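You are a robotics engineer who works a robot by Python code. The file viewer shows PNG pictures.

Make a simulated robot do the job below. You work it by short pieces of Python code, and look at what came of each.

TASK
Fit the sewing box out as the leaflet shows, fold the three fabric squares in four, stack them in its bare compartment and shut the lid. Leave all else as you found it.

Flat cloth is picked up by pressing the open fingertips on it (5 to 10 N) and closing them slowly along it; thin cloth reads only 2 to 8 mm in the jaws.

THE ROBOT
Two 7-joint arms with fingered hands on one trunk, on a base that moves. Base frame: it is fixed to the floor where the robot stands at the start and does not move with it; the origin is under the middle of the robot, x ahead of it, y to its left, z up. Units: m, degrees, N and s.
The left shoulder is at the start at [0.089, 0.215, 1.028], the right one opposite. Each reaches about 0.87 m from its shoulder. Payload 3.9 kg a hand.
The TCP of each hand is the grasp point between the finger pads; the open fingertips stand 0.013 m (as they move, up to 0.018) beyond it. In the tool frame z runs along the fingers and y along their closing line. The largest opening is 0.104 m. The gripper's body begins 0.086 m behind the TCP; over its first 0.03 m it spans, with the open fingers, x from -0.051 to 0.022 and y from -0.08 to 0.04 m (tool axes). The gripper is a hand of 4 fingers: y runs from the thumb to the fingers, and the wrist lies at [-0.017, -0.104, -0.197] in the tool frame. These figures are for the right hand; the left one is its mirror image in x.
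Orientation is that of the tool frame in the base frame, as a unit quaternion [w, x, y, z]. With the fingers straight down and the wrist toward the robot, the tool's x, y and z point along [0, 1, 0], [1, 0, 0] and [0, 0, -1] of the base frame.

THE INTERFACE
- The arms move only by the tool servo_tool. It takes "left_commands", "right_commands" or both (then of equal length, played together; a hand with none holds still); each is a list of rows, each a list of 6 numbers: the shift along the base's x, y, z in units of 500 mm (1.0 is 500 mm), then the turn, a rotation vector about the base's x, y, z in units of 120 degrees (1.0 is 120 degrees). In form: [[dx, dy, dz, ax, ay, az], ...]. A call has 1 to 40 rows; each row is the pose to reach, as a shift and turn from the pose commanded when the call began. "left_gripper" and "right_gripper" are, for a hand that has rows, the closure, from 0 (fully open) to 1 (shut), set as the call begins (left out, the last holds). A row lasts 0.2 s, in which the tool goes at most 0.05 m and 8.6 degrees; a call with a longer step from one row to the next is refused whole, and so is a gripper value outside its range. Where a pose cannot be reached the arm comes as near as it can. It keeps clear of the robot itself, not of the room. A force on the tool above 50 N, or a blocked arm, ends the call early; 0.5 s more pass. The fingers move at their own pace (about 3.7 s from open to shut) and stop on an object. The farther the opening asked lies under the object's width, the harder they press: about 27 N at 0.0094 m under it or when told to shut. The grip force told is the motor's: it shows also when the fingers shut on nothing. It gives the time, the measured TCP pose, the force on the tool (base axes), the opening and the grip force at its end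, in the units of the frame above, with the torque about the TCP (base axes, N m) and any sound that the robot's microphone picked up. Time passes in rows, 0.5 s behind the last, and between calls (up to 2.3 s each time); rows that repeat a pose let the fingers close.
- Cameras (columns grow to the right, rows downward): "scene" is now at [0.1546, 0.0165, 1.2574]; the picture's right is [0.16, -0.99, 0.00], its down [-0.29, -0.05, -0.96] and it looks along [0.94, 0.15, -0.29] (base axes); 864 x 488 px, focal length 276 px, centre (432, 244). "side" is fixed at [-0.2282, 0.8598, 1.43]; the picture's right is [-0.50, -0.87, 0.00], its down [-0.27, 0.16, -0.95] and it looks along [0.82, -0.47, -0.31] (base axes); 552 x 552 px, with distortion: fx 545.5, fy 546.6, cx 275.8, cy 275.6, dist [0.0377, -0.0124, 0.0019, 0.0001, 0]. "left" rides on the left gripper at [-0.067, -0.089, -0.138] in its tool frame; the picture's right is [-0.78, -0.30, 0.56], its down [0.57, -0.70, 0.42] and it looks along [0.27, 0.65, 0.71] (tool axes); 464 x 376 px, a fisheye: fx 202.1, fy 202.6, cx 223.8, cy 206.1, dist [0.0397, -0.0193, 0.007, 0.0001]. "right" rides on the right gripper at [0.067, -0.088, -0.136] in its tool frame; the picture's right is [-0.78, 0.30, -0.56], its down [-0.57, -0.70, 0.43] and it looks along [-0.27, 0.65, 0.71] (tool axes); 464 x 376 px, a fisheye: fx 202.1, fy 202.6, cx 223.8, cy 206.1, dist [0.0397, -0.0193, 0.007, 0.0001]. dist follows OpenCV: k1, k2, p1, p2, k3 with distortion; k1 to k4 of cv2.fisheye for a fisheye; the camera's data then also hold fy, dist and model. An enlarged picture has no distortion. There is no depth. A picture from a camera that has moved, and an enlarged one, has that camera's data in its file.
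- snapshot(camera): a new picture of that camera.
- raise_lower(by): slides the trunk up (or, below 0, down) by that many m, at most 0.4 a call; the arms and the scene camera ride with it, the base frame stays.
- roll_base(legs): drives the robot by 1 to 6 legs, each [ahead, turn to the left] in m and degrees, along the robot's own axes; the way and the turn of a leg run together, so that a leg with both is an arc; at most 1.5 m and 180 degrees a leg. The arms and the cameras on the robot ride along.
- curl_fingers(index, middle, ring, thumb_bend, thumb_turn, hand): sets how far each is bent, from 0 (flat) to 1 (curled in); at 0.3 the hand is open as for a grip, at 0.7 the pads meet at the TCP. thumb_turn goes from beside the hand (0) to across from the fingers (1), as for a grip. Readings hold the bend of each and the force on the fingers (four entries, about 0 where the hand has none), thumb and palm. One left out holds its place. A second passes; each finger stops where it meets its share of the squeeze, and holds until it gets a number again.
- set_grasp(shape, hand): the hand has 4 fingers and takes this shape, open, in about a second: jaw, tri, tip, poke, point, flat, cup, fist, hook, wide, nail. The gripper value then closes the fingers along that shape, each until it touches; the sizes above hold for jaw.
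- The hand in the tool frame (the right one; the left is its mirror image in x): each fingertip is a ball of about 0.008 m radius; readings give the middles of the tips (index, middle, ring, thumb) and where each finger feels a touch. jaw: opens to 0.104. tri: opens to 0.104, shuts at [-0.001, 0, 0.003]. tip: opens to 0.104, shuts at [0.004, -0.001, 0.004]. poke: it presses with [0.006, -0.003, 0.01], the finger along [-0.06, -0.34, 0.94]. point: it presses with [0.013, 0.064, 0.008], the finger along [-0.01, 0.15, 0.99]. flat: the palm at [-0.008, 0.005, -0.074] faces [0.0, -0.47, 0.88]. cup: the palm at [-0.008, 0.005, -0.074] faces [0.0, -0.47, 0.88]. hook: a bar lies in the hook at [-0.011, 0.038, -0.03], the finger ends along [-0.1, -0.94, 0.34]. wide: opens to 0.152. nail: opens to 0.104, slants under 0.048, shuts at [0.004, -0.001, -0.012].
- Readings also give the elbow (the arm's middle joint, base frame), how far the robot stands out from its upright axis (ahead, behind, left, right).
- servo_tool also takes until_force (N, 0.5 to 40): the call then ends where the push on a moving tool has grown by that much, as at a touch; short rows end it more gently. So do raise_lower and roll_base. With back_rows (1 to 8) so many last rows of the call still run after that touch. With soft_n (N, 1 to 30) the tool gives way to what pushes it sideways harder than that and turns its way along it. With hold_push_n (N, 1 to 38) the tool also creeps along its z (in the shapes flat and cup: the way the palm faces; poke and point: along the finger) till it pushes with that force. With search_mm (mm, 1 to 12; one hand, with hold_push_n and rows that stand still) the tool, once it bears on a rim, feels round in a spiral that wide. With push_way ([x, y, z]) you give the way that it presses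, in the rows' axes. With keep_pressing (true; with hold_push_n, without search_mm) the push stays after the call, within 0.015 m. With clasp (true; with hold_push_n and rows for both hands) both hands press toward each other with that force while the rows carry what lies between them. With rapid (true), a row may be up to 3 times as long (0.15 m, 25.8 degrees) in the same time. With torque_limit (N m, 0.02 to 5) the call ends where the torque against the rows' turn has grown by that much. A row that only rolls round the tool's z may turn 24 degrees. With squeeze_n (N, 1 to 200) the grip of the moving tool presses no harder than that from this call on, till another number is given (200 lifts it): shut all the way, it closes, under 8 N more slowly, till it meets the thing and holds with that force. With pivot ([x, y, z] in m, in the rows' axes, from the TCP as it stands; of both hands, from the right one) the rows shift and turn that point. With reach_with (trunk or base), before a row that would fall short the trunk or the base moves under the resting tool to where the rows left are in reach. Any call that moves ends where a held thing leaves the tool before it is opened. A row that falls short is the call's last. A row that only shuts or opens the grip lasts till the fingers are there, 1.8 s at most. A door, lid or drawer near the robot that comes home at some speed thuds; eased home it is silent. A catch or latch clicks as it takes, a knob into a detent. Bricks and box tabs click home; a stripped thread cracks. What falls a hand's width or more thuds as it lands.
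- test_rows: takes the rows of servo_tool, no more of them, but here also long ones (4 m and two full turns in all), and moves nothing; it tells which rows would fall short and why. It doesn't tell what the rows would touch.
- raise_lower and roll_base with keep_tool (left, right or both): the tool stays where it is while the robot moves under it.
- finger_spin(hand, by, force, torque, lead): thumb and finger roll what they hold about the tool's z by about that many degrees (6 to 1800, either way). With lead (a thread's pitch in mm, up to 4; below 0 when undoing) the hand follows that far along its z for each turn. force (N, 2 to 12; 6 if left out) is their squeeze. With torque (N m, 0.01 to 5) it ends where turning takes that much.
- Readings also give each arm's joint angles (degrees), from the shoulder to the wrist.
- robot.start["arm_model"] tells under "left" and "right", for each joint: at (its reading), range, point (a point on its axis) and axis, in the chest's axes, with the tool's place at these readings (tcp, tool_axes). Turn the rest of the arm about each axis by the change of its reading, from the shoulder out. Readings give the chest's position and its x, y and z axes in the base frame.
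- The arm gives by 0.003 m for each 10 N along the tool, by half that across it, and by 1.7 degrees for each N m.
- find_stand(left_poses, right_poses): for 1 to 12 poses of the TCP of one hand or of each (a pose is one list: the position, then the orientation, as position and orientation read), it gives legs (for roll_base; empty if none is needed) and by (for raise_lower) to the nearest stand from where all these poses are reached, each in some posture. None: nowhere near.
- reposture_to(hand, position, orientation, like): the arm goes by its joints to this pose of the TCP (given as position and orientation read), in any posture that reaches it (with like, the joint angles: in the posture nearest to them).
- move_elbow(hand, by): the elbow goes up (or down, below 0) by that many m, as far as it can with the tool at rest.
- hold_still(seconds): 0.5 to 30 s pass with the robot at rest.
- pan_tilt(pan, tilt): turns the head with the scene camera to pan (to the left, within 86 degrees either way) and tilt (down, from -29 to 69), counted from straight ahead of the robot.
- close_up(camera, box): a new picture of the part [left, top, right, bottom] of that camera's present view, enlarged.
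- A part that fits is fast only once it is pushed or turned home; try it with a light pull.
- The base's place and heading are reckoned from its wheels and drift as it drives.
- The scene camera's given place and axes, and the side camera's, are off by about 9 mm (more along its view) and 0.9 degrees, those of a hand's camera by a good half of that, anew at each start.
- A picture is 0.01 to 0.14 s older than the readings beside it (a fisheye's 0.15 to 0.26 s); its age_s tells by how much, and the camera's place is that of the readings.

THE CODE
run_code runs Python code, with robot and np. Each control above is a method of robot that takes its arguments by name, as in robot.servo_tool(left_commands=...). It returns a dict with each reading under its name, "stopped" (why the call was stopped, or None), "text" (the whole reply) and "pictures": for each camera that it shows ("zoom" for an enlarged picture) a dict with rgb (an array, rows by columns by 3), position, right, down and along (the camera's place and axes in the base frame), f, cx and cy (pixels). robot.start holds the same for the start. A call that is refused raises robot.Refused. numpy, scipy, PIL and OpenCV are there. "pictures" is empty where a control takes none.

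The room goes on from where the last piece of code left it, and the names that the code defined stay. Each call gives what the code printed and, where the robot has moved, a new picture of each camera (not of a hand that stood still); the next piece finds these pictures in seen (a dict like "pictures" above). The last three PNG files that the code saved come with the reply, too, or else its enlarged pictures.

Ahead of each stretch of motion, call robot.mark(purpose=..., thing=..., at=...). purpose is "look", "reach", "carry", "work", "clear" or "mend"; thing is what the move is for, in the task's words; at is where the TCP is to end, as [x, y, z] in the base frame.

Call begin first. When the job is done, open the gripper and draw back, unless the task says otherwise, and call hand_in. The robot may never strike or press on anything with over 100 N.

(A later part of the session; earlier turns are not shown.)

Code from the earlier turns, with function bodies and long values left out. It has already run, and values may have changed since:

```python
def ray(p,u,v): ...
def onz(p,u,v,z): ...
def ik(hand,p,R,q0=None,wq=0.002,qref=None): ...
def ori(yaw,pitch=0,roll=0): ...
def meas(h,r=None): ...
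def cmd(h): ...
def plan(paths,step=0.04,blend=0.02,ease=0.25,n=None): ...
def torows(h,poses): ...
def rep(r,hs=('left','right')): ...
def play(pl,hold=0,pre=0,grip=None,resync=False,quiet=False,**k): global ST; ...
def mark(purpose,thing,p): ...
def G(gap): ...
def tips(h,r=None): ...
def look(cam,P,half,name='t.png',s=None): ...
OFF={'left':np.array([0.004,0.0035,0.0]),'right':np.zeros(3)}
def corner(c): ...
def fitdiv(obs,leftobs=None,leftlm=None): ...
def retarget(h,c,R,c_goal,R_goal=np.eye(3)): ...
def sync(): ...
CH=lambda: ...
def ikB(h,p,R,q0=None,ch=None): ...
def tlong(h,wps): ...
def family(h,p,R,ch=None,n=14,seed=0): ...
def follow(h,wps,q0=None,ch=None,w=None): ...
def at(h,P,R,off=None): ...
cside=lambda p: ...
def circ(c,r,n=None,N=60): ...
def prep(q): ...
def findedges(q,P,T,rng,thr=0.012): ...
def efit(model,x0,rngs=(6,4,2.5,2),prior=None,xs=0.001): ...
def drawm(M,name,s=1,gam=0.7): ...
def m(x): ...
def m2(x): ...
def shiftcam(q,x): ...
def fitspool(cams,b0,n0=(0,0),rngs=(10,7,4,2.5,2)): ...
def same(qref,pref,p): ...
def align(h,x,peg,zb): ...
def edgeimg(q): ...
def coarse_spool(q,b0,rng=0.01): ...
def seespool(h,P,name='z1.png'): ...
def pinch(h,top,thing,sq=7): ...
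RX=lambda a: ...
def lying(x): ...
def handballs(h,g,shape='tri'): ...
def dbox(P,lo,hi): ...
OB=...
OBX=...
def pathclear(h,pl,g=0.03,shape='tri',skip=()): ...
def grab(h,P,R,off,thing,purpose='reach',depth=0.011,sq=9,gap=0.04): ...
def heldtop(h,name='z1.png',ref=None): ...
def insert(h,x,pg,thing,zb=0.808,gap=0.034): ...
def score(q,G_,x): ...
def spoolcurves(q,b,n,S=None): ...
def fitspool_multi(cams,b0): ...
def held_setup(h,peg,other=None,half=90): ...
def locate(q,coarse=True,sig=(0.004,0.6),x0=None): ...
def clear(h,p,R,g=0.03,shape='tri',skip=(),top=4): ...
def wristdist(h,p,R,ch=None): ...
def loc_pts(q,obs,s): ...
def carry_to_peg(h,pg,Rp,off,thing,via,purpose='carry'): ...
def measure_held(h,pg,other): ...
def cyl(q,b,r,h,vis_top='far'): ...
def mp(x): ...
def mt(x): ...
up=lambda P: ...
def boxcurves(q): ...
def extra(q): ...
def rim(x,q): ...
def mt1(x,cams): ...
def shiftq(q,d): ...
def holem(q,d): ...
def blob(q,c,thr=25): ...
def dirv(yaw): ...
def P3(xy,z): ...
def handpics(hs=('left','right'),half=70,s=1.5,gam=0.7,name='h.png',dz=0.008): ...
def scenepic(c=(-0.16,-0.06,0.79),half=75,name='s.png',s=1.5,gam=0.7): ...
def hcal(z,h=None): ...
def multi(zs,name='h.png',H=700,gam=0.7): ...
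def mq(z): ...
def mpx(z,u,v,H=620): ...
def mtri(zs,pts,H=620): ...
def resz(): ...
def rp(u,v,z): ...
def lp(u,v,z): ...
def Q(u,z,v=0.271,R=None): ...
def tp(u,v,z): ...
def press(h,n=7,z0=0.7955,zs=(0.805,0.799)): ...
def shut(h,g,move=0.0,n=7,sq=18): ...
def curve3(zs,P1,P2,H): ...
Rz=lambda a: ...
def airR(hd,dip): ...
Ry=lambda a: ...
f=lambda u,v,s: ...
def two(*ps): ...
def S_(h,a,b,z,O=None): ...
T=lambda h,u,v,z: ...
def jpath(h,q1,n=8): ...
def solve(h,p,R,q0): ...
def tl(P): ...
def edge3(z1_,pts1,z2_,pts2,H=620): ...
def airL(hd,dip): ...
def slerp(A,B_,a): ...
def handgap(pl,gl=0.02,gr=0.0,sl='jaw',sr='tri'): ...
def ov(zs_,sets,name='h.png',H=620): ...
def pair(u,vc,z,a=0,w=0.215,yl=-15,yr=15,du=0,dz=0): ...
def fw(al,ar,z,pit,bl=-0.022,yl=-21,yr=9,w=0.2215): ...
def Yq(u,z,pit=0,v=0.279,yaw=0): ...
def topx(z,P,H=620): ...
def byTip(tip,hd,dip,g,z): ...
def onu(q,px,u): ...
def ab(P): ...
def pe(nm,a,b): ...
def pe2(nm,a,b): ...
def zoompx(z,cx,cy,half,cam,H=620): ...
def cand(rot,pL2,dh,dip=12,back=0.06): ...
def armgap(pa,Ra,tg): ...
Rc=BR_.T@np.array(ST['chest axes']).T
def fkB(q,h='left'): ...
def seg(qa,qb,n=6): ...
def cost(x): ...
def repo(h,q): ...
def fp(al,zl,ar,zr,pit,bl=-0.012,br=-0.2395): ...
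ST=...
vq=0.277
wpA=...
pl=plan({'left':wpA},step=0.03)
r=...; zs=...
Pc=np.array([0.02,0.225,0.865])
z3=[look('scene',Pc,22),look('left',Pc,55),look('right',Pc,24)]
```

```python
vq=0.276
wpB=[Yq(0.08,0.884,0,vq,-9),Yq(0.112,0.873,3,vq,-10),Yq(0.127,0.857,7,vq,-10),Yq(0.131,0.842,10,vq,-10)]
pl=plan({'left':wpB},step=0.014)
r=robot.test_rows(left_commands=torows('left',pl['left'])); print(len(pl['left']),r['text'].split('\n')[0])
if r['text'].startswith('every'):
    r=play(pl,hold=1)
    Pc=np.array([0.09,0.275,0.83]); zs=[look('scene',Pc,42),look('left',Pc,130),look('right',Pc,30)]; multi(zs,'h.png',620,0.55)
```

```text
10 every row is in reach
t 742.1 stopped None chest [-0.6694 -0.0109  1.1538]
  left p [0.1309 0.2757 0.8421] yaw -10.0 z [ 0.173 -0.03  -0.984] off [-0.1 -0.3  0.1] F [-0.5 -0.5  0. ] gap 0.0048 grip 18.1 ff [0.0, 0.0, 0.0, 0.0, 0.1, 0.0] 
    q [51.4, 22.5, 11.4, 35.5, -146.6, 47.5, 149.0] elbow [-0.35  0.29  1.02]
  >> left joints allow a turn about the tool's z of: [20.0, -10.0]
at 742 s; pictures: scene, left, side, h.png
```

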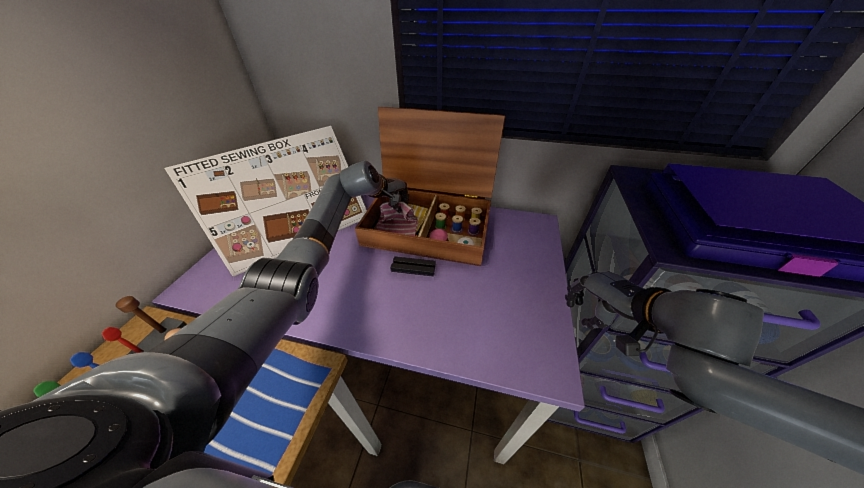

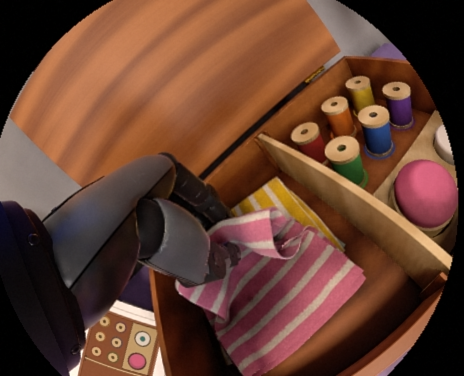

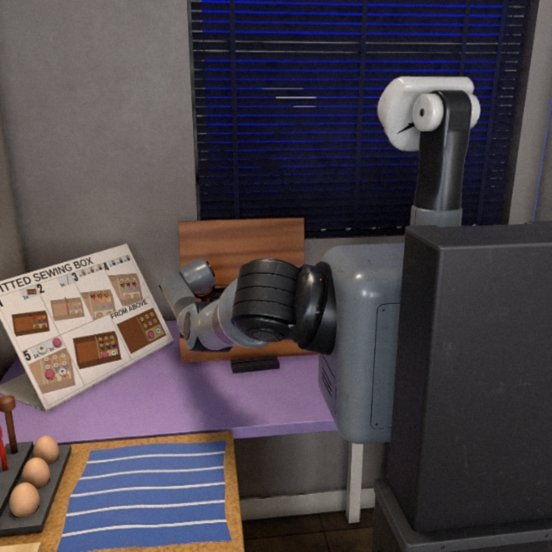

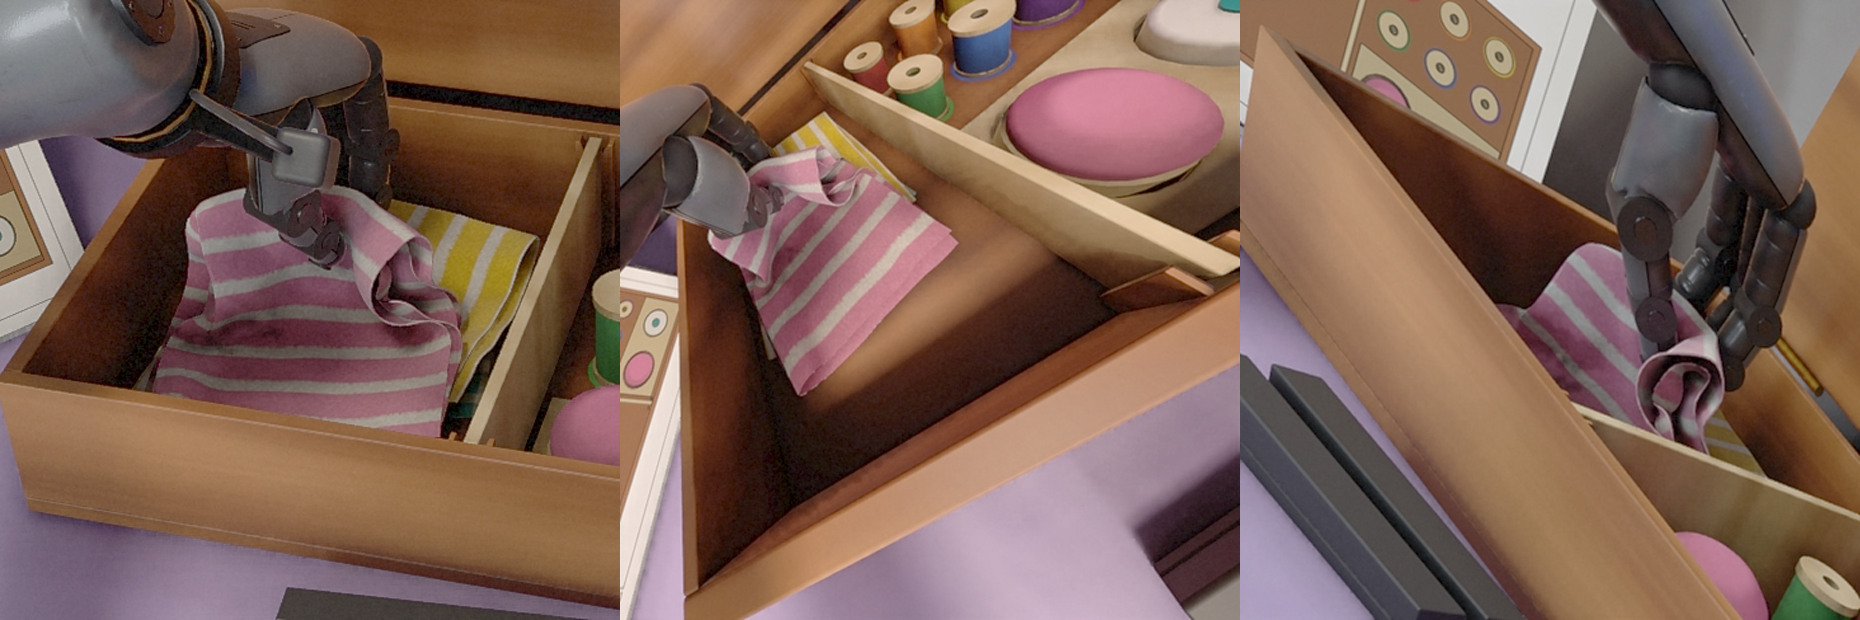

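```python
rows=[Yq(u,z,pt,vq,-10) for u,z,pt in [(0.133,0.842,11),(0.138,0.8425,13),(0.144,0.844,15),(0.151,0.847,17),(0.158,0.851,19),(0.164,0.856,21),(0.169,0.863,22),(0.172,0.872,22),(0.171,0.884,22),(0.163,0.900,21),(0.148,0.917,20),(0.132,0.930,20),(0.124,0.935,20)]]
r=robot.test_rows(left_commands=torows('left',rows)); print(r['text'].split('\n')[0]); print([clear('left',*x,0.034,'jaw',top=1) for x in rows[4:10]])
if r['text'].startswith('every'):
    mark('clear','pink fabric square',rows[-1][0]); r=play({'left':rows},grip={'left':G(0.034)})
    Pc=np.array([0.11,0.275,0.83]); zs=[look('scene',Pc,38),look('left',Pc,100),look('right',Pc,28)]; multi(zs,'h.png',620,0.55)
```

```text
every row is in reach
[{'back': (25, 20)}, {'back': (23, 19)}, {'lid': (23, 20)}, {'lid': (22, 20)}, {'lid': (25, 20)}, {'lid': (36, 20)}]
t 745.0 stopped None chest [-0.6695 -0.0108  1.1538]
  left p [0.123  0.2759 0.9344] yaw -9.9 z [ 0.337 -0.06  -0.94 ] off [-1.  -0.1 -0.6] F [-0.3 -0.6  0.2] gap 0.0361 grip 0.0 ff [0.0, 0.0, 0.1, 0.1, 0.1, 0.1] 
    q [44.3, 24.8, 10.7, 57.8, -143.5, 52.5, 155.4] elbow [-0.37  0.31  1.  ]
  >> left joints allow a turn about the tool's z of: [40.0, -10.0]
at 745 s; pictures: scene, left, side, h.png
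```

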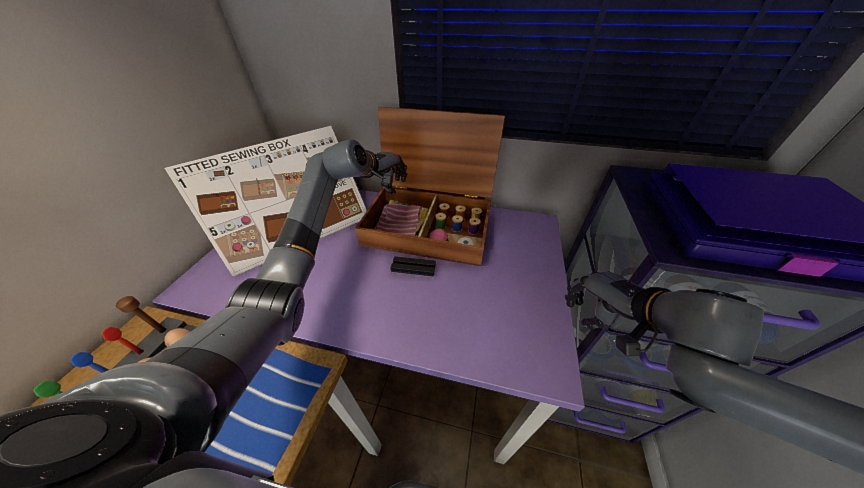

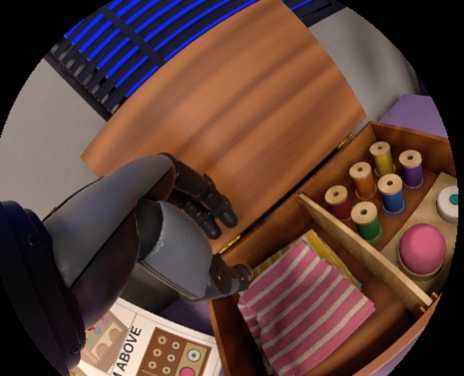

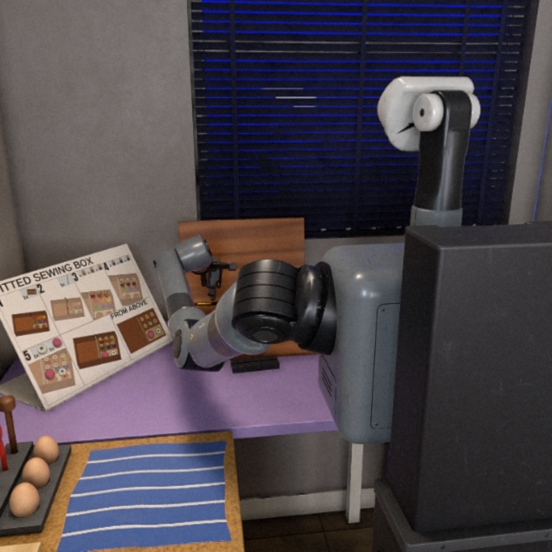

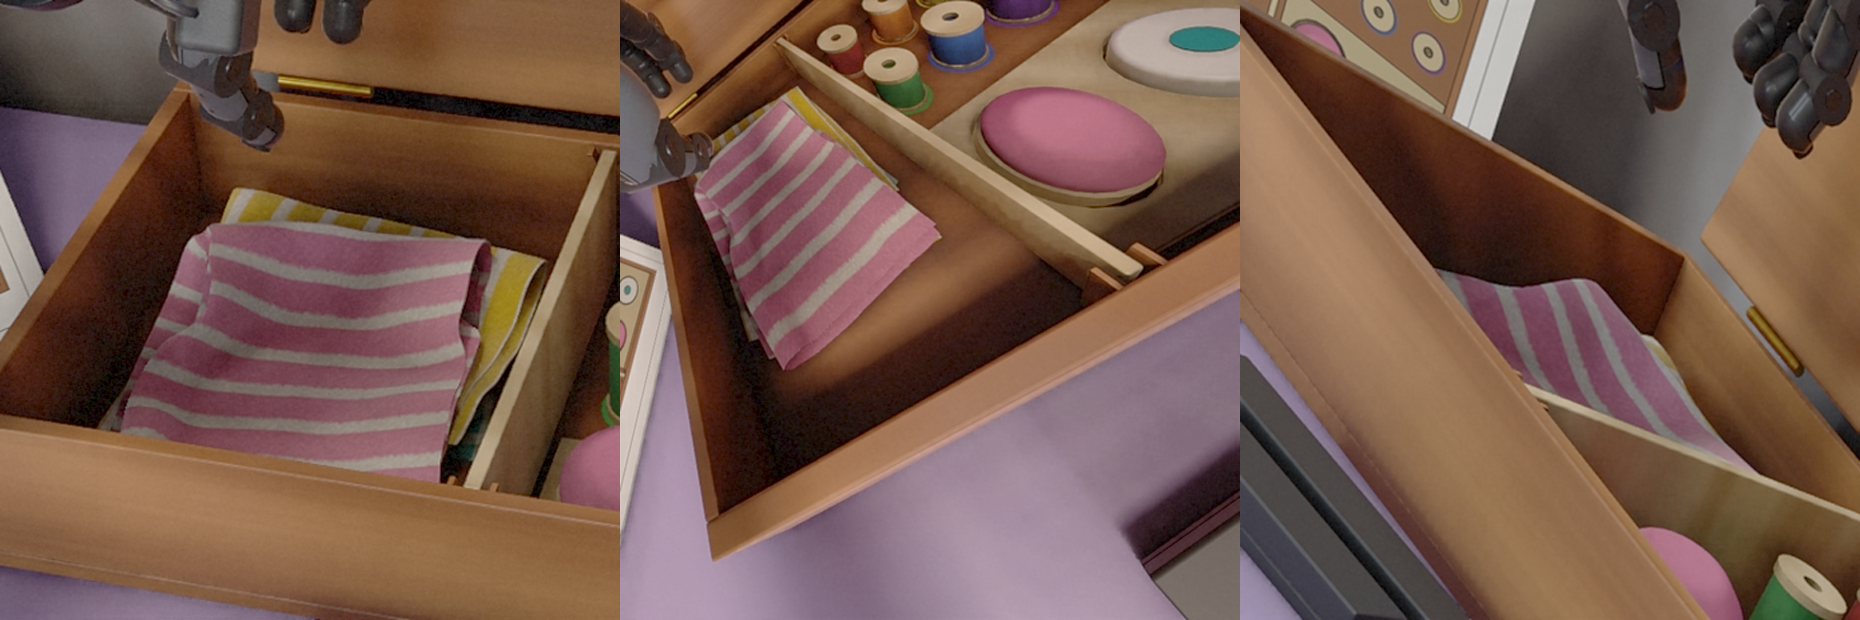

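```python
for nm,a in [('back-left',[(210,225),(712,165),(1590,281)]),('back-right',[(484,240),(783,99),(1755,475)]),('front-right',[None,(935,222),None]),('yel back-left',[(234,189),None,(1650,336)]),('yel back-right',[(543,260),(796,88),None])]:
    if sum(x is not None for x in a)>1: print(nm,*mtri(zs,a))
q=mq(zs[1])
for nm,a in [('front-right',(935,222)),('front-right 2',(942,238)),('front-left',(786,369))]: print(nm,onz(q,*mpx(zs[1],*a),0.81).round(3))
z3=[look('left',[0.10,0.27,0.82],60),look('side',[0.13,0.27,0.83],40)]; multi(z3,'h.png',700,0.55)
zl=[look('scene',[0.27,0.0,1.02],45),look('right',[0.265,0.0,1.0],55),look('side',[0.27,0.0,1.02],60)]; multi(zl,'h2.png',620,0.55)
```

```text
back-left [0.1369 0.3136 0.8471] [ 9.7 14.9  6.2]
back-right [0.1606 0.2196 0.8379] [1.4 4.  3.5]
yel back-left [0.185  0.3328 0.8286] [1.1 1.1]
yel back-right [0.1858 0.2003 0.8141] [2.1 2.1]
front-right [0.054 0.205 0.81 ]
front-right 2 [0.047 0.209 0.81 ]
front-left [0.037 0.324 0.81 ]
at 745 s; pictures: h.png, h2.png
```

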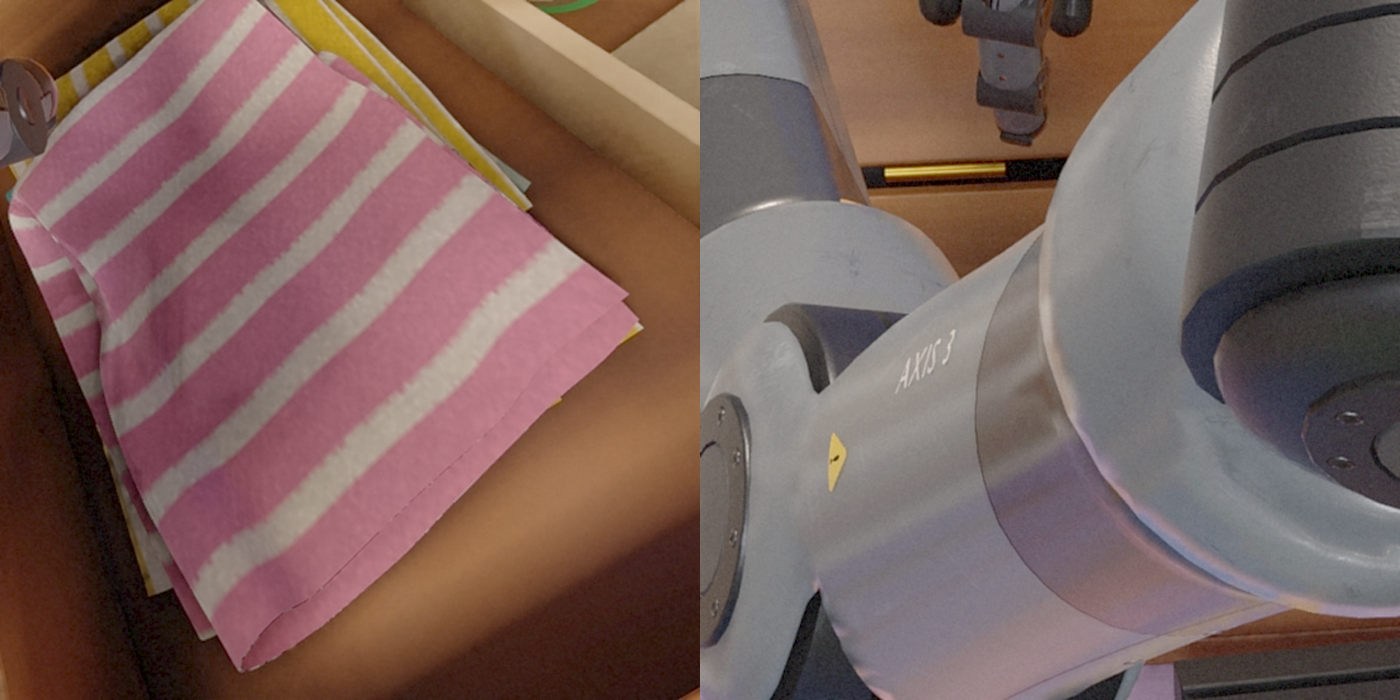

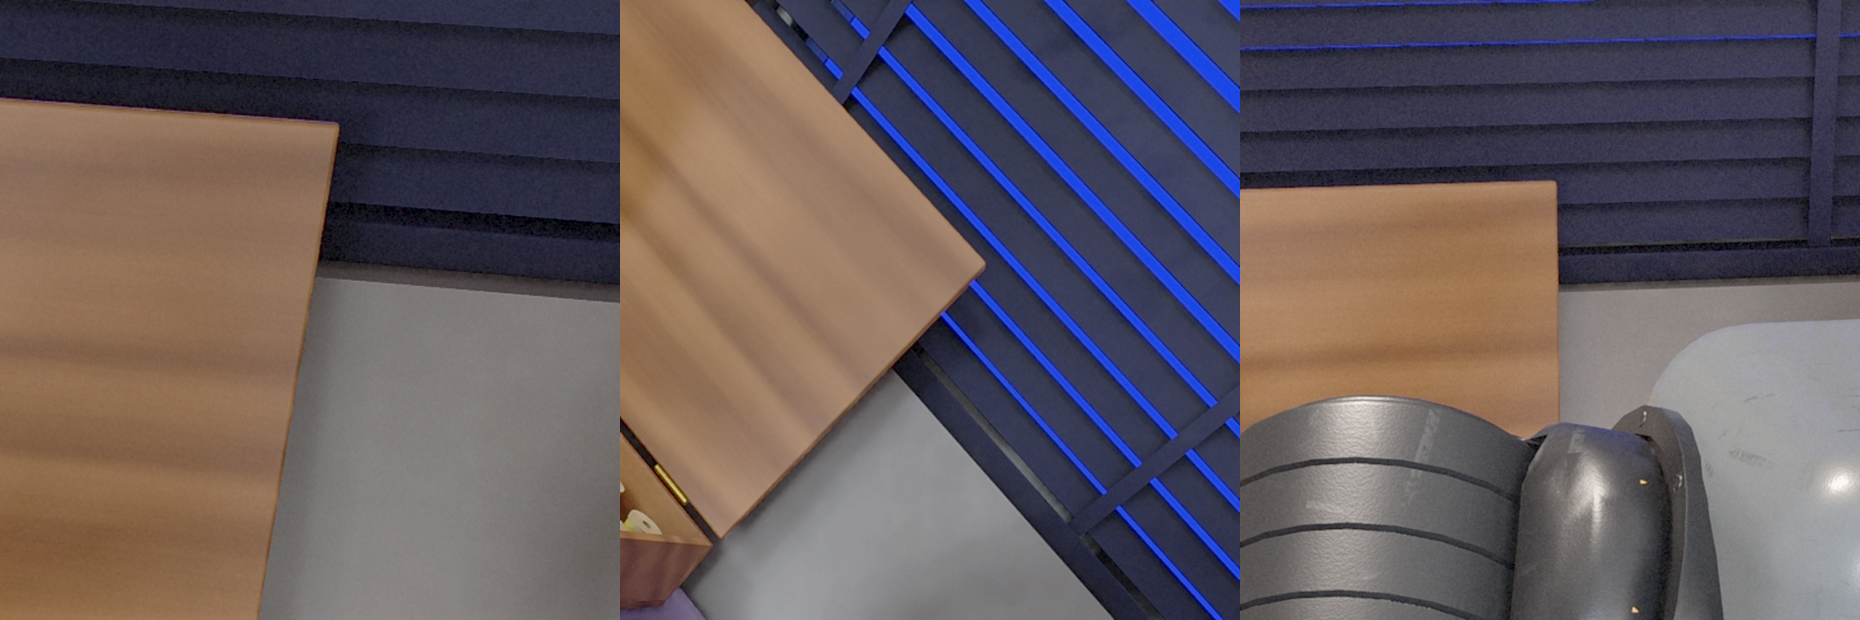

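```python
print('lid TR',mtri(zl,[(338,124),(986,265),(1556,182)]))
print('tape foot',mtri(zl,[None,(1078,525),(1818,248)]))
# sill edge: intersect the planes through the line seen in two cameras
def plane(z,a,b):
    q=mq(z); o,d1=ray(q,*mpx(z,*a)); _,d2=ray(q,*mpx(z,*b)); n=np.cross(d1,d2); return n/np.linalg.norm(n),o
def line_at(v,*pl):
    A=np.array([n[[0,2]] for n,o in pl]); b=np.array([n@o-n[1]*v for n,o in pl]); return np.linalg.lstsq(A,b,rcond=None)[0].round(4)
P1=plane(zl[0],(317,280),(619,301)); P2=plane(zl[1],(893,368),(1113,619)); P3_=plane(zl[2],(1560,292),(1859,281))
print('sill edge',line_at(-0.05,P1,P2),line_at(-0.05,P2,P3_),line_at(-0.05,P1,P2,P3_))
zt=[look('scene',[0.284,0.372,1.09],14),look('side',[0.284,0.372,1.09],22),look('left',[0.284,0.372,1.09],25)]; multi(zt,'h.png',500,0.55)
zh=[look('right',[0.232,0.0,0.855],16),look('right',[0.284,0.0,1.09],14),look('scene',[0.232,0.0,0.855],12)]; multi(zh,'h2.png',620,0.55)
print(OB,OBX)
```

```text
lid TR (array([0.2656, 0.0003, 1.0962]), array([0.8, 1.1, 1. ]))
tape foot (array([ 0.31  , -0.1711,  1.0418]), array([1.7, 1.7]))
sill edge [0.2968 1.0229] [0.2938 1.0228] [0.2963 1.0227]
{'table': ([-0.315, -0.23, 0.7], [0.29, 0.77, 0.7787]), 'floor': ([0, 0, 0.77], [0.23, 0.37, 0.7865]), 'front': ([0, 0, 0.77], [0.008, 0.37, 0.848]), 'back': ([0.222, 0, 0.77], [0.23, 0.37, 0.848]), 'rwall': ([0, 0, 0.77], [0.23, 0.008, 0.848]), 'lwall': ([0, 0.362, 0.77], [0.23, 0.37, 0.848]), 'div': ([0, 0.177, 0.77], [0.23, 0.183, 0.846]), 'holder': ([-0.072, 0.132, 0.77], [-0.024, 0.232, 0.795]), 'wall': ([0.297, -1, 0], [0.5, 1, 2]), 'drawers': ([-0.11, -1, 0], [0.3, -0.32, 0.98]), 'wood': ([-1.5, 0.245, 0.7], [-0.325, 0.8, 0.785])} {}
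at 745 s; pictures: h.png, h2.png
```

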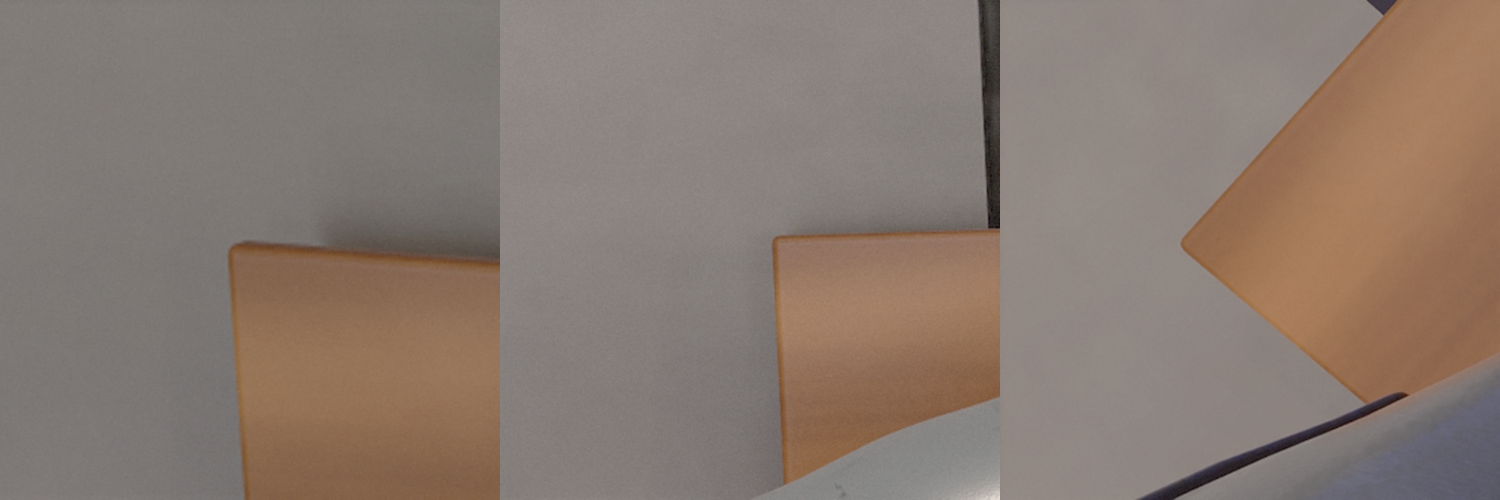

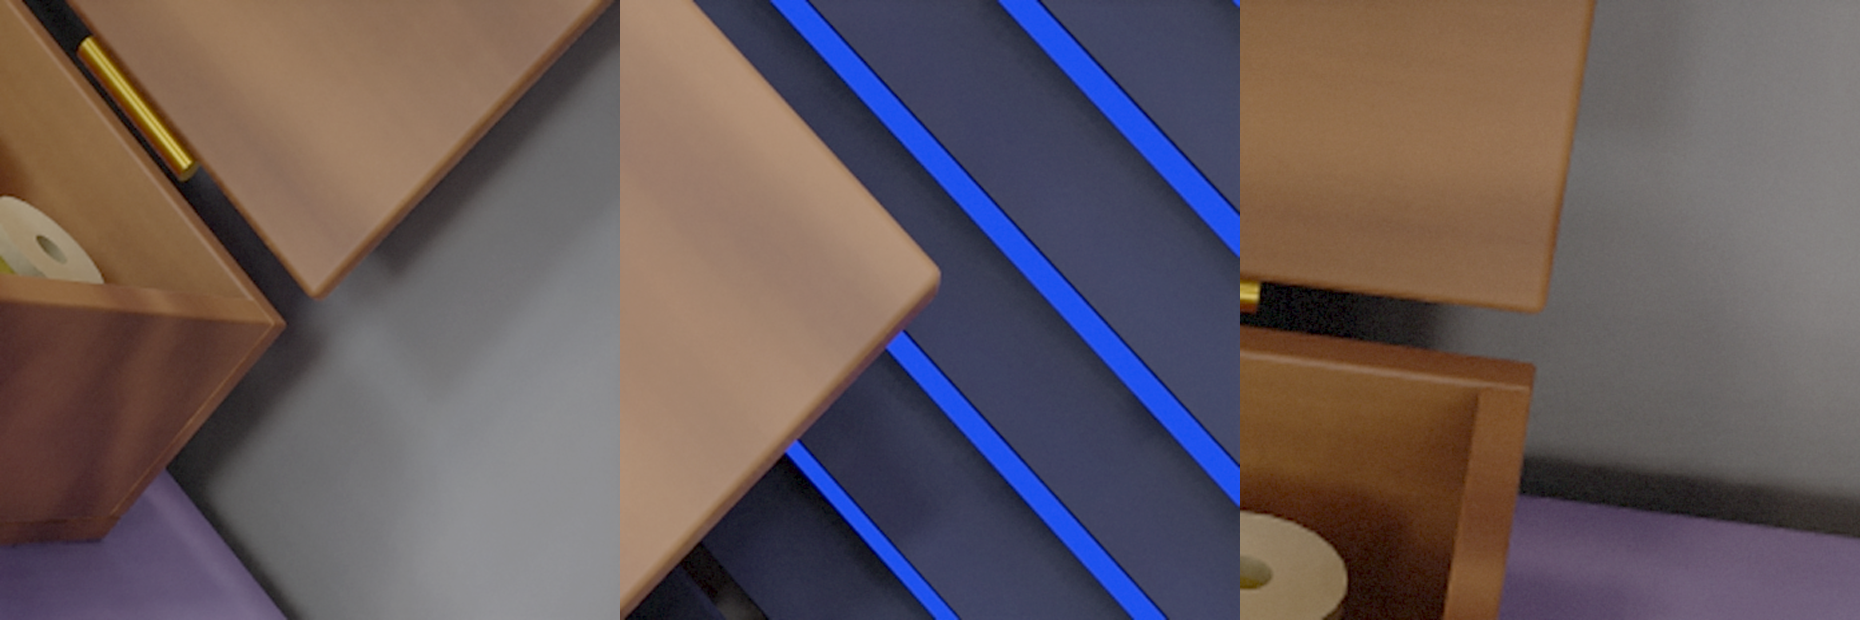

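```python
zz=[zh[0],zh[2]]
print('lid BR',mtri(zz,[(317,298),(1543-1240,311)])); print('box corner',mtri(zz,[(283,324),(1534-1240,367)])); print('hinge end',mtri(zz,[(187,172),(1260-1240,296)]))
print('lid TL',mtri(zt,[(230,250),(773,238),(1183,243)],500))
z_=look('right',[0.284,0.0,1.09],14); print('TR',mtri([zl[0],zh[1],zl[2]],[(338,124),(938,272),(1556,182)]))
# slat front edges of the blind
print('blind bottom rail',line_at(-0.05,plane(zl[0],(322,262),(619,283)),plane(zl[2],(1560,283),(1859,274)),plane(zl[1],(893,368),(1113,619))))
zw=[look('scene',[0.30,-0.12,1.08],45),look('right',[0.30,-0.12,1.08],55),look('side',[0.30,-0.12,1.08],60)]; multi(zw,'h.png',620,0.4)
zf=[look('scene',[0.0,0.185,0.83],50),look('right',[0.0,0.185,0.83],45)]; multi(zf,'h2.png',620,0.55)
```

```text
lid BR (array([0.2206, 0.0006, 0.863 ]), array([0.7, 0.7]))
box corner (array([0.2165, 0.001 , 0.8548]), array([0.2, 0.2]))
hinge end (array([0.2208, 0.0447, 0.8589]), array([0.3, 0.3]))
lid TL (array([0.2634, 0.3681, 1.0964]), array([1.3, 0.8, 0.8]))
TR (array([0.2637, 0.0007, 1.0965]), array([0.7, 0.5, 0.9]))
blind bottom rail [0.3155 1.023 ]
at 745 s; pictures: h.png, h2.png
```

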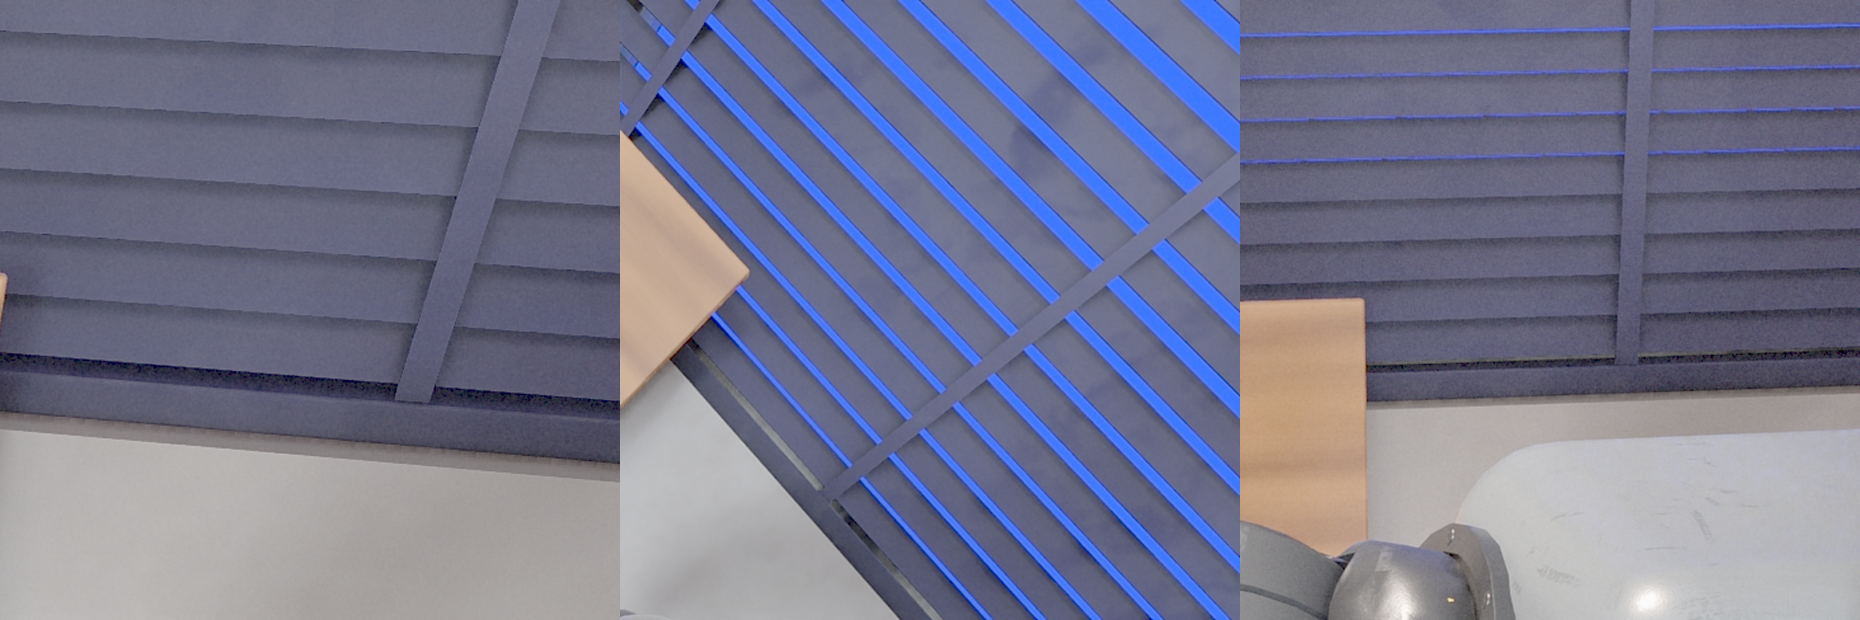

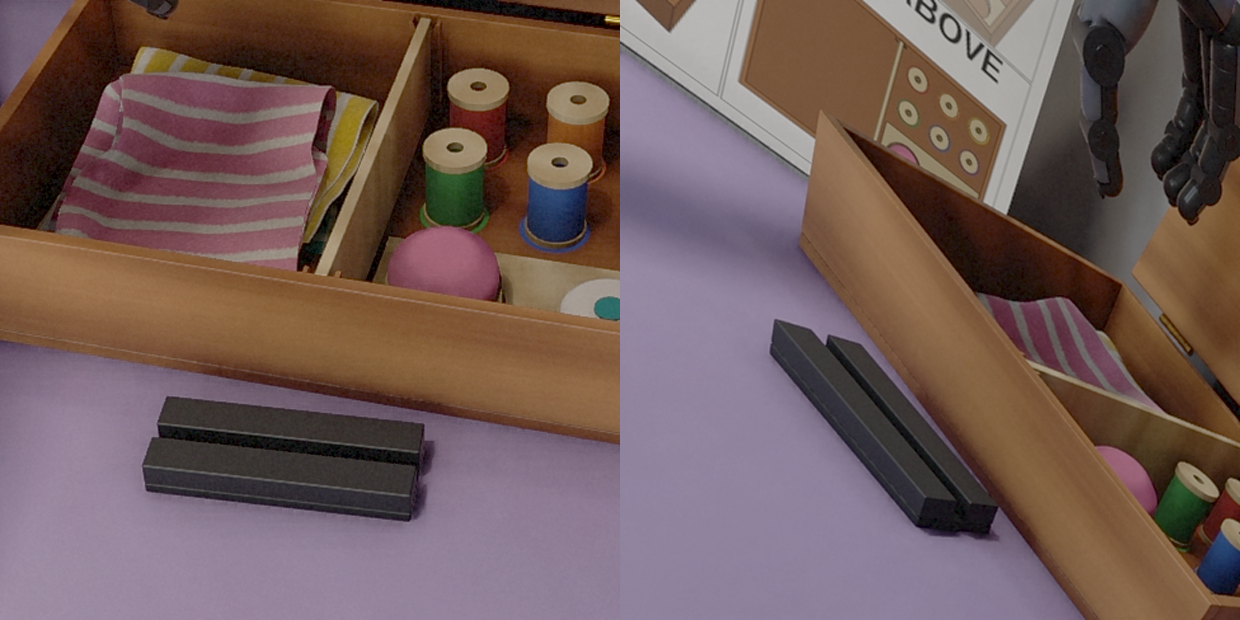

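```python
HG=np.array([0.234,0.852]); gl=0.054; sl=gl+0.016
def lidpt(phi,r,n,H=None):
    H=HG if H is None else H; f=np.radians(phi); return H+r*np.array([-np.cos(f),np.sin(f)])+n*np.array([np.sin(f),np.cos(f)])
def byThumb(uz,P,v=0.19,yaw=0,off=None):
    R=ori(yaw,P); off=OFF['left'] if off is None else off
    return np.array([uz[0],v,uz[1]])-R@np.array([0,-sl/2-0.001,0.003])-off,R
def byFing(uz,P,v=0.19,yaw=0,off=None):
    R=ori(yaw,P); off=OFF['left'] if off is None else off
    return np.array([uz[0],v,uz[1]])-R@np.array([0,sl/2,0.005])-off,R
ap=[(np.array([0.135,0.25,1.01]),ori(-6,35)),byFing((0.235,1.135),48,0.20),byFing((0.262,1.128),50),byFing((0.296,1.118),50),byFing((0.294,1.085),50)]
arc=[byThumb(lidpt(f,r,-0.013),P) for f,r,P in [(90,0.185,50),(75,0.20,50),(60,0.21,51),(45,0.218,52),(30,0.224,53),(15,0.23,54),(5,0.233,55)]]
print([round(wristdist('left',*x),3) for x in ap+arc])
print(tlong('left',ap+arc)); follow('left',ap+arc)
```

```text
[np.float64(0.527), np.float64(0.564), np.float64(0.59), np.float64(0.624), np.float64(0.624), np.float64(0.598), np.float64(0.547), np.float64(0.496), np.float64(0.454), np.float64(0.431), np.float64(0.43), np.float64(0.445)]
left hand would fall short: row 4, 6, 7, 8, 9, 10, 11, 12 (row 4: the arm is stretched; short by 0.003 m and 0.0 degrees; another posture of the arm reaches the last pose; with reach_with the robot looks for a place from which the rows are in reach)
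    [0.12 0.27 0.94] [  44.   25.   11.   59. -144.   52.  156.] 0.0 elbow [-0.37  0.31  1.  ]
    [0.13 0.26 0.99] [  42.   22.   11.   68. -147.   47.  161.] 0.0 elbow [-0.38  0.3   0.98]
    [0.18 0.21 1.08] [  51.   17.   12.   64. -160.   37.  170.] 0.0 elbow [-0.34  0.27  1.01]
    [0.26 0.19 1.09] [  75.   19.    1.   17. -144.    6.  161.] 0.001 elbow [-0.3   0.24  1.13]
    [0.18 0.19 1.07] [  65.  -21.   67.   69. -162.   29.  109.] 0.001 elbow [-0.36  0.09  1.03]
    [0.08 0.19 1.02] [  31.  -21.   33.   94. -156.   31.  129.] 0.0 elbow [-0.45  0.11  0.92]
    [0.02 0.19 0.93] [  10.  -13.   16.   94. -134.   17.  121.] 0.0 elbow [-0.53  0.15  0.88]
    [0.02 0.19 0.89] [   6.   -1.    5.   90. -124.    5.  123.] 0.0 elbow [-0.54  0.21  0.87]
at 745 s; pictures: scene, side
```

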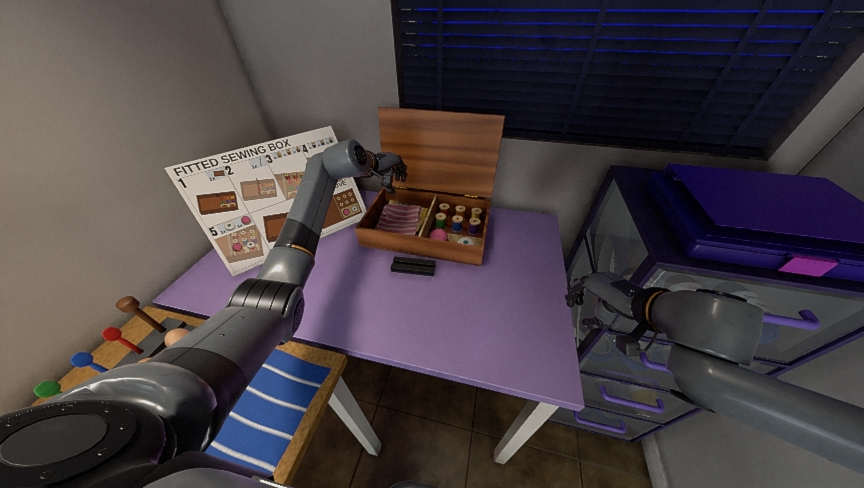

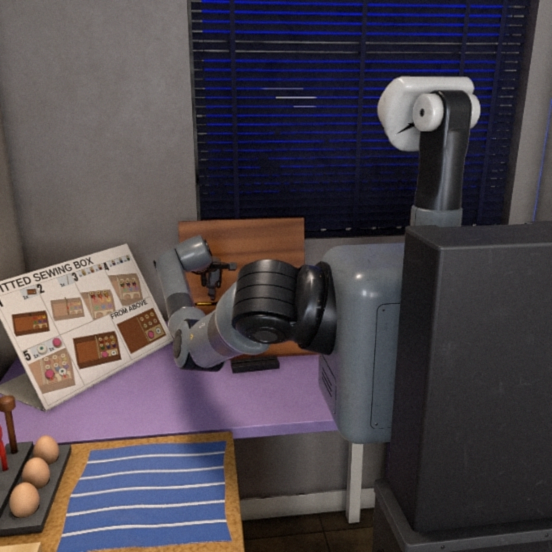

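```python
def arcs(v,yaw,P0=50):
    ap=[(np.array([0.135,(0.276+v)/2,1.01]),ori((yaw-10)/2,35)),byFing((0.235,1.135),48,v,yaw),byFing((0.262,1.128),P0,v,yaw),byFing((0.296,1.118),P0,v,yaw),byFing((0.294,1.085),P0,v,yaw)]
    arc=[byThumb(lidpt(f,r,-0.013),P,v,yaw) for f,r,P in [(90,0.185,50),(75,0.20,50),(60,0.21,50),(45,0.218,50),(30,0.224,50),(15,0.23,50),(5,0.233,50)]]
    return ap,arc
ch2=CH()+[0.06,0,0]
for v,yaw in[(0.24,-12),(0.20,-20)]:
    ap,arc=arcs(v,yaw); print(v,yaw,[round(float(wristdist('left',*x,ch2)),3) for x in ap+arc])
    q,e,ea=ik('left',Rc.T@(cmd('left')[0]-ch2),Rc.T@cmd('left')[1],np.array(ST['left_joint angles']),wq=0.0005); print(q.round(0),e)
    follow('left',ap+arc,q0=q,ch=ch2)
print(clear('right',cmd('right')[0]+[0.06,0,0],cmd('right')[1],0.026))
```

```text
0.24 -12 [0.478, 0.525, 0.55, 0.584, 0.584, 0.556, 0.505, 0.457, 0.417, 0.395, 0.396, 0.41]
[  33.   26.   11.   77. -143.   59.  161.] 6.875180392827615e-07
    [0.12 0.27 0.94] [  32.   26.   11.   78. -143.   58.  161.] 0.0 elbow [-0.36  0.33  0.96]
    [0.13 0.26 1.  ] [  32.   24.   13.   83. -140.   52.  159.] 0.0 elbow [-0.36  0.32  0.95]
    [0.19 0.24 1.09] [  43.   23.   14.   72. -136.   42.  153.] 0.0 elbow [-0.31  0.31  0.99]
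    [0.26 0.24 1.07] [  54.   18.   17.   45. -117.   27.  123.] 0.0 elbow [-0.28  0.27  1.03]
    [0.15 0.23 1.06] [  32.   15.   17.   85. -135.   39.  147.] 0.0 elbow [-0.35  0.28  0.94]
    [0.06 0.23 0.99] [  11.   11.   15.  102. -129.   36.  143.] 0.0 elbow [-0.46  0.28  0.88]
    [0.02 0.23 0.91] [  -1.   13.    8.  100. -112.   24.  126.] 0.0 elbow [-0.52  0.28  0.87]
    [0.02 0.23 0.89] [  -2.   13.    6.   98. -105.   21.  119.] 0.0 elbow [-0.53  0.28  0.87]
0.2 -20 [0.48, 0.534, 0.56, 0.594, 0.594, 0.563, 0.512, 0.463, 0.423, 0.401, 0.401, 0.415]
[  33.   26.   11.   77. -143.   59.  161.] 6.875180392827615e-07
    [0.12 0.27 0.94] [  33.   26.   11.   78. -143.   58.  161.] 0.0 elbow [-0.36  0.33  0.96]
    [0.13 0.25 0.99] [  32.   24.   12.   81. -138.   53.  157.] 0.0 elbow [-0.36  0.32  0.95]
    [0.18 0.22 1.08] [  43.   22.   13.   71. -129.   45.  146.] 0.0 elbow [-0.31  0.3   0.99]
    [0.27 0.2  1.09] [  60.   16.   20.   38. -112.   33.  113.] 0.0 elbow [-0.26  0.26  1.05]
    [0.18 0.19 1.07] [  39.   13.   16.   74. -126.   40.  136.] 0.0 elbow [-0.33  0.27  0.96]
    [0.08 0.19 1.02] [  18.   10.   15.   97. -125.   42.  138.] 0.0 elbow [-0.42  0.27  0.89]
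    [0.03 0.19 0.93] [   3.    7.   10.  100. -112.   34.  121.] 0.0 elbow [-0.5   0.25  0.87]
    [0.02 0.19 0.89] [   0.    5.    9.   97. -104.   31.  109.] 0.0 elbow [-0.51  0.24  0.87]
{'drawers': (62, 9), 'table': (90, 0), 'front': (196, 14), 'rwall': (196, 14)}
at 745 s; pictures: none, as the robot has not moved
```

```python
vl,yl=0.24,-10
mark('reach','lid',byFing((0.29,1.085),50,vl,yl)[0])
ST=robot.raise_lower(by=0.05); sync(); print(ST['stopped'],meas('left')[0].round(3))
wp=[(np.array([0.135,0.26,1.04]),ori(-10,34)),byFing((0.205,1.133),49,vl,yl)]
pl=plan({'left':wp},step=0.035)
r=robot.test_rows(left_commands=torows('left',pl['left'])); print(len(pl['left']),r['text'].split('\n')[0],[clear('left',*x,gl,'jaw',top=1) for x in pl['left'][::3]])
if r['text'].startswith('every'):
    r=play(pl,grip={'left':G(gl)})
    ST=robot.roll_base(legs=[[0.06,0]]); sync(); rep(ST); print(tips('left').round(4))
```

```text
None [0.124 0.275 0.984]
7 every row is in reach [{'lid': (85, 20)}, {'lid': (91, 20)}, {'wall': (82, 20)}]
t 748.1 stopped None chest [-0.6694 -0.0107  1.2033]
  left p [0.1755 0.2411 1.1129] yaw -10.0 z [ 0.741 -0.129 -0.658] off [-0.2  0.5  0.5] F [-0.8 -0.7  0.4] gap 0.0526 grip 0.1 ff [0.0, 0.0, 0.0, 0.0, 0.0, 0.0] 
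    q [47.0, 20.6, 11.9, 58.2, -127.9, 28.4, 141.1] elbow [-0.36  0.29  1.05]
  >> left joints allow a turn about the tool's z of: [60.0, -20.0]
t 749.6 stopped None chest [-0.6088 -0.0097  1.2033]
  left p [0.2361 0.242  1.1125] yaw -10.1 z [ 0.742 -0.131 -0.657] off [0. 0. 0.] F [-0.4 -0.6  1. ] gap 0.0526 grip 0.1 ff [0.1, 0.0, 0.0, 0.1, 0.0, 0.0] 
    q [46.9, 20.5, 11.9, 58.3, -127.7, 28.2, 140.9] elbow [-0.3   0.29  1.05]
  right p [-0.1143 -0.1992  0.9351] yaw 26.4 z [ 0.156  0.075 -0.985] off [0. 0. 0.] F [-1.5  0.8  0. ] gap 0.0257 grip 0.0 ff [0.1, 0.1, 0.1, 0.0, 0.1, 0.1] 
    q [25.7, 92.6, -54.2, 137.8, 25.1, -33.3, 62.4] elbow [-0.46 -0.51  1.21]
[[0.259  0.2277 1.1365]
 [0.2627 0.248  1.1356]
 [0.2647 0.2703 1.1392]
 [0.2164 0.2459 1.0842]]
at 750 s; pictures: scene, right, left, side
```

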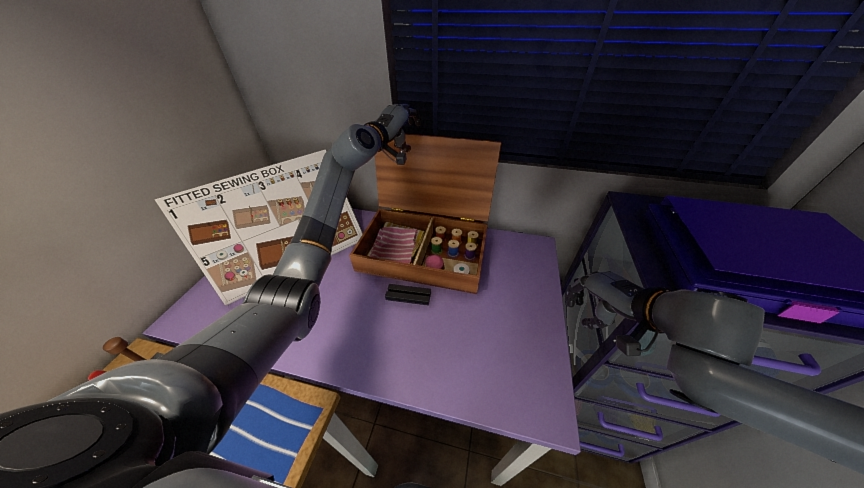

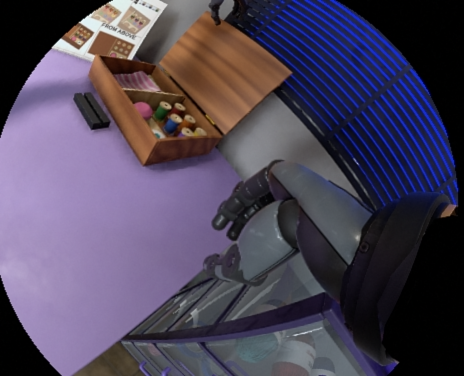

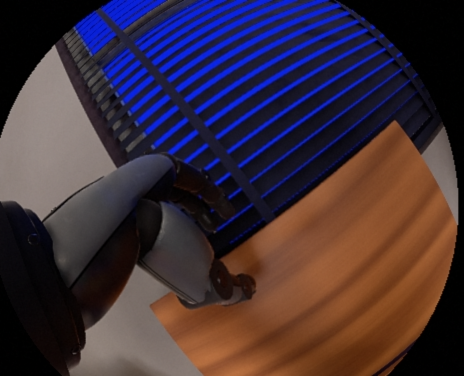

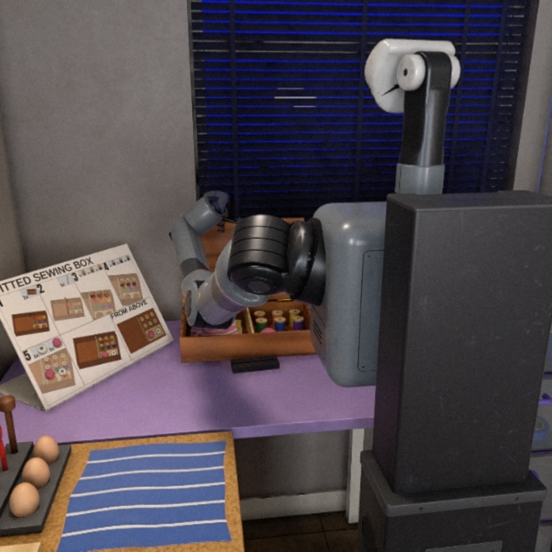

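```python
c=np.array([0.27,0.235,1.10])
z3=[look('scene',c,25),look('left',c,80),look('right',c,22)]; multi(z3,'h.png',620,0.5)
z4=[look('left',[0.27,0.0,1.09],25),look('right',[0.27,0.0,1.09],20),look('side',c,35)]; multi(z4,'h2.png',620,0.5)
```

```text
at 750 s; pictures: h.png, h2.png
```

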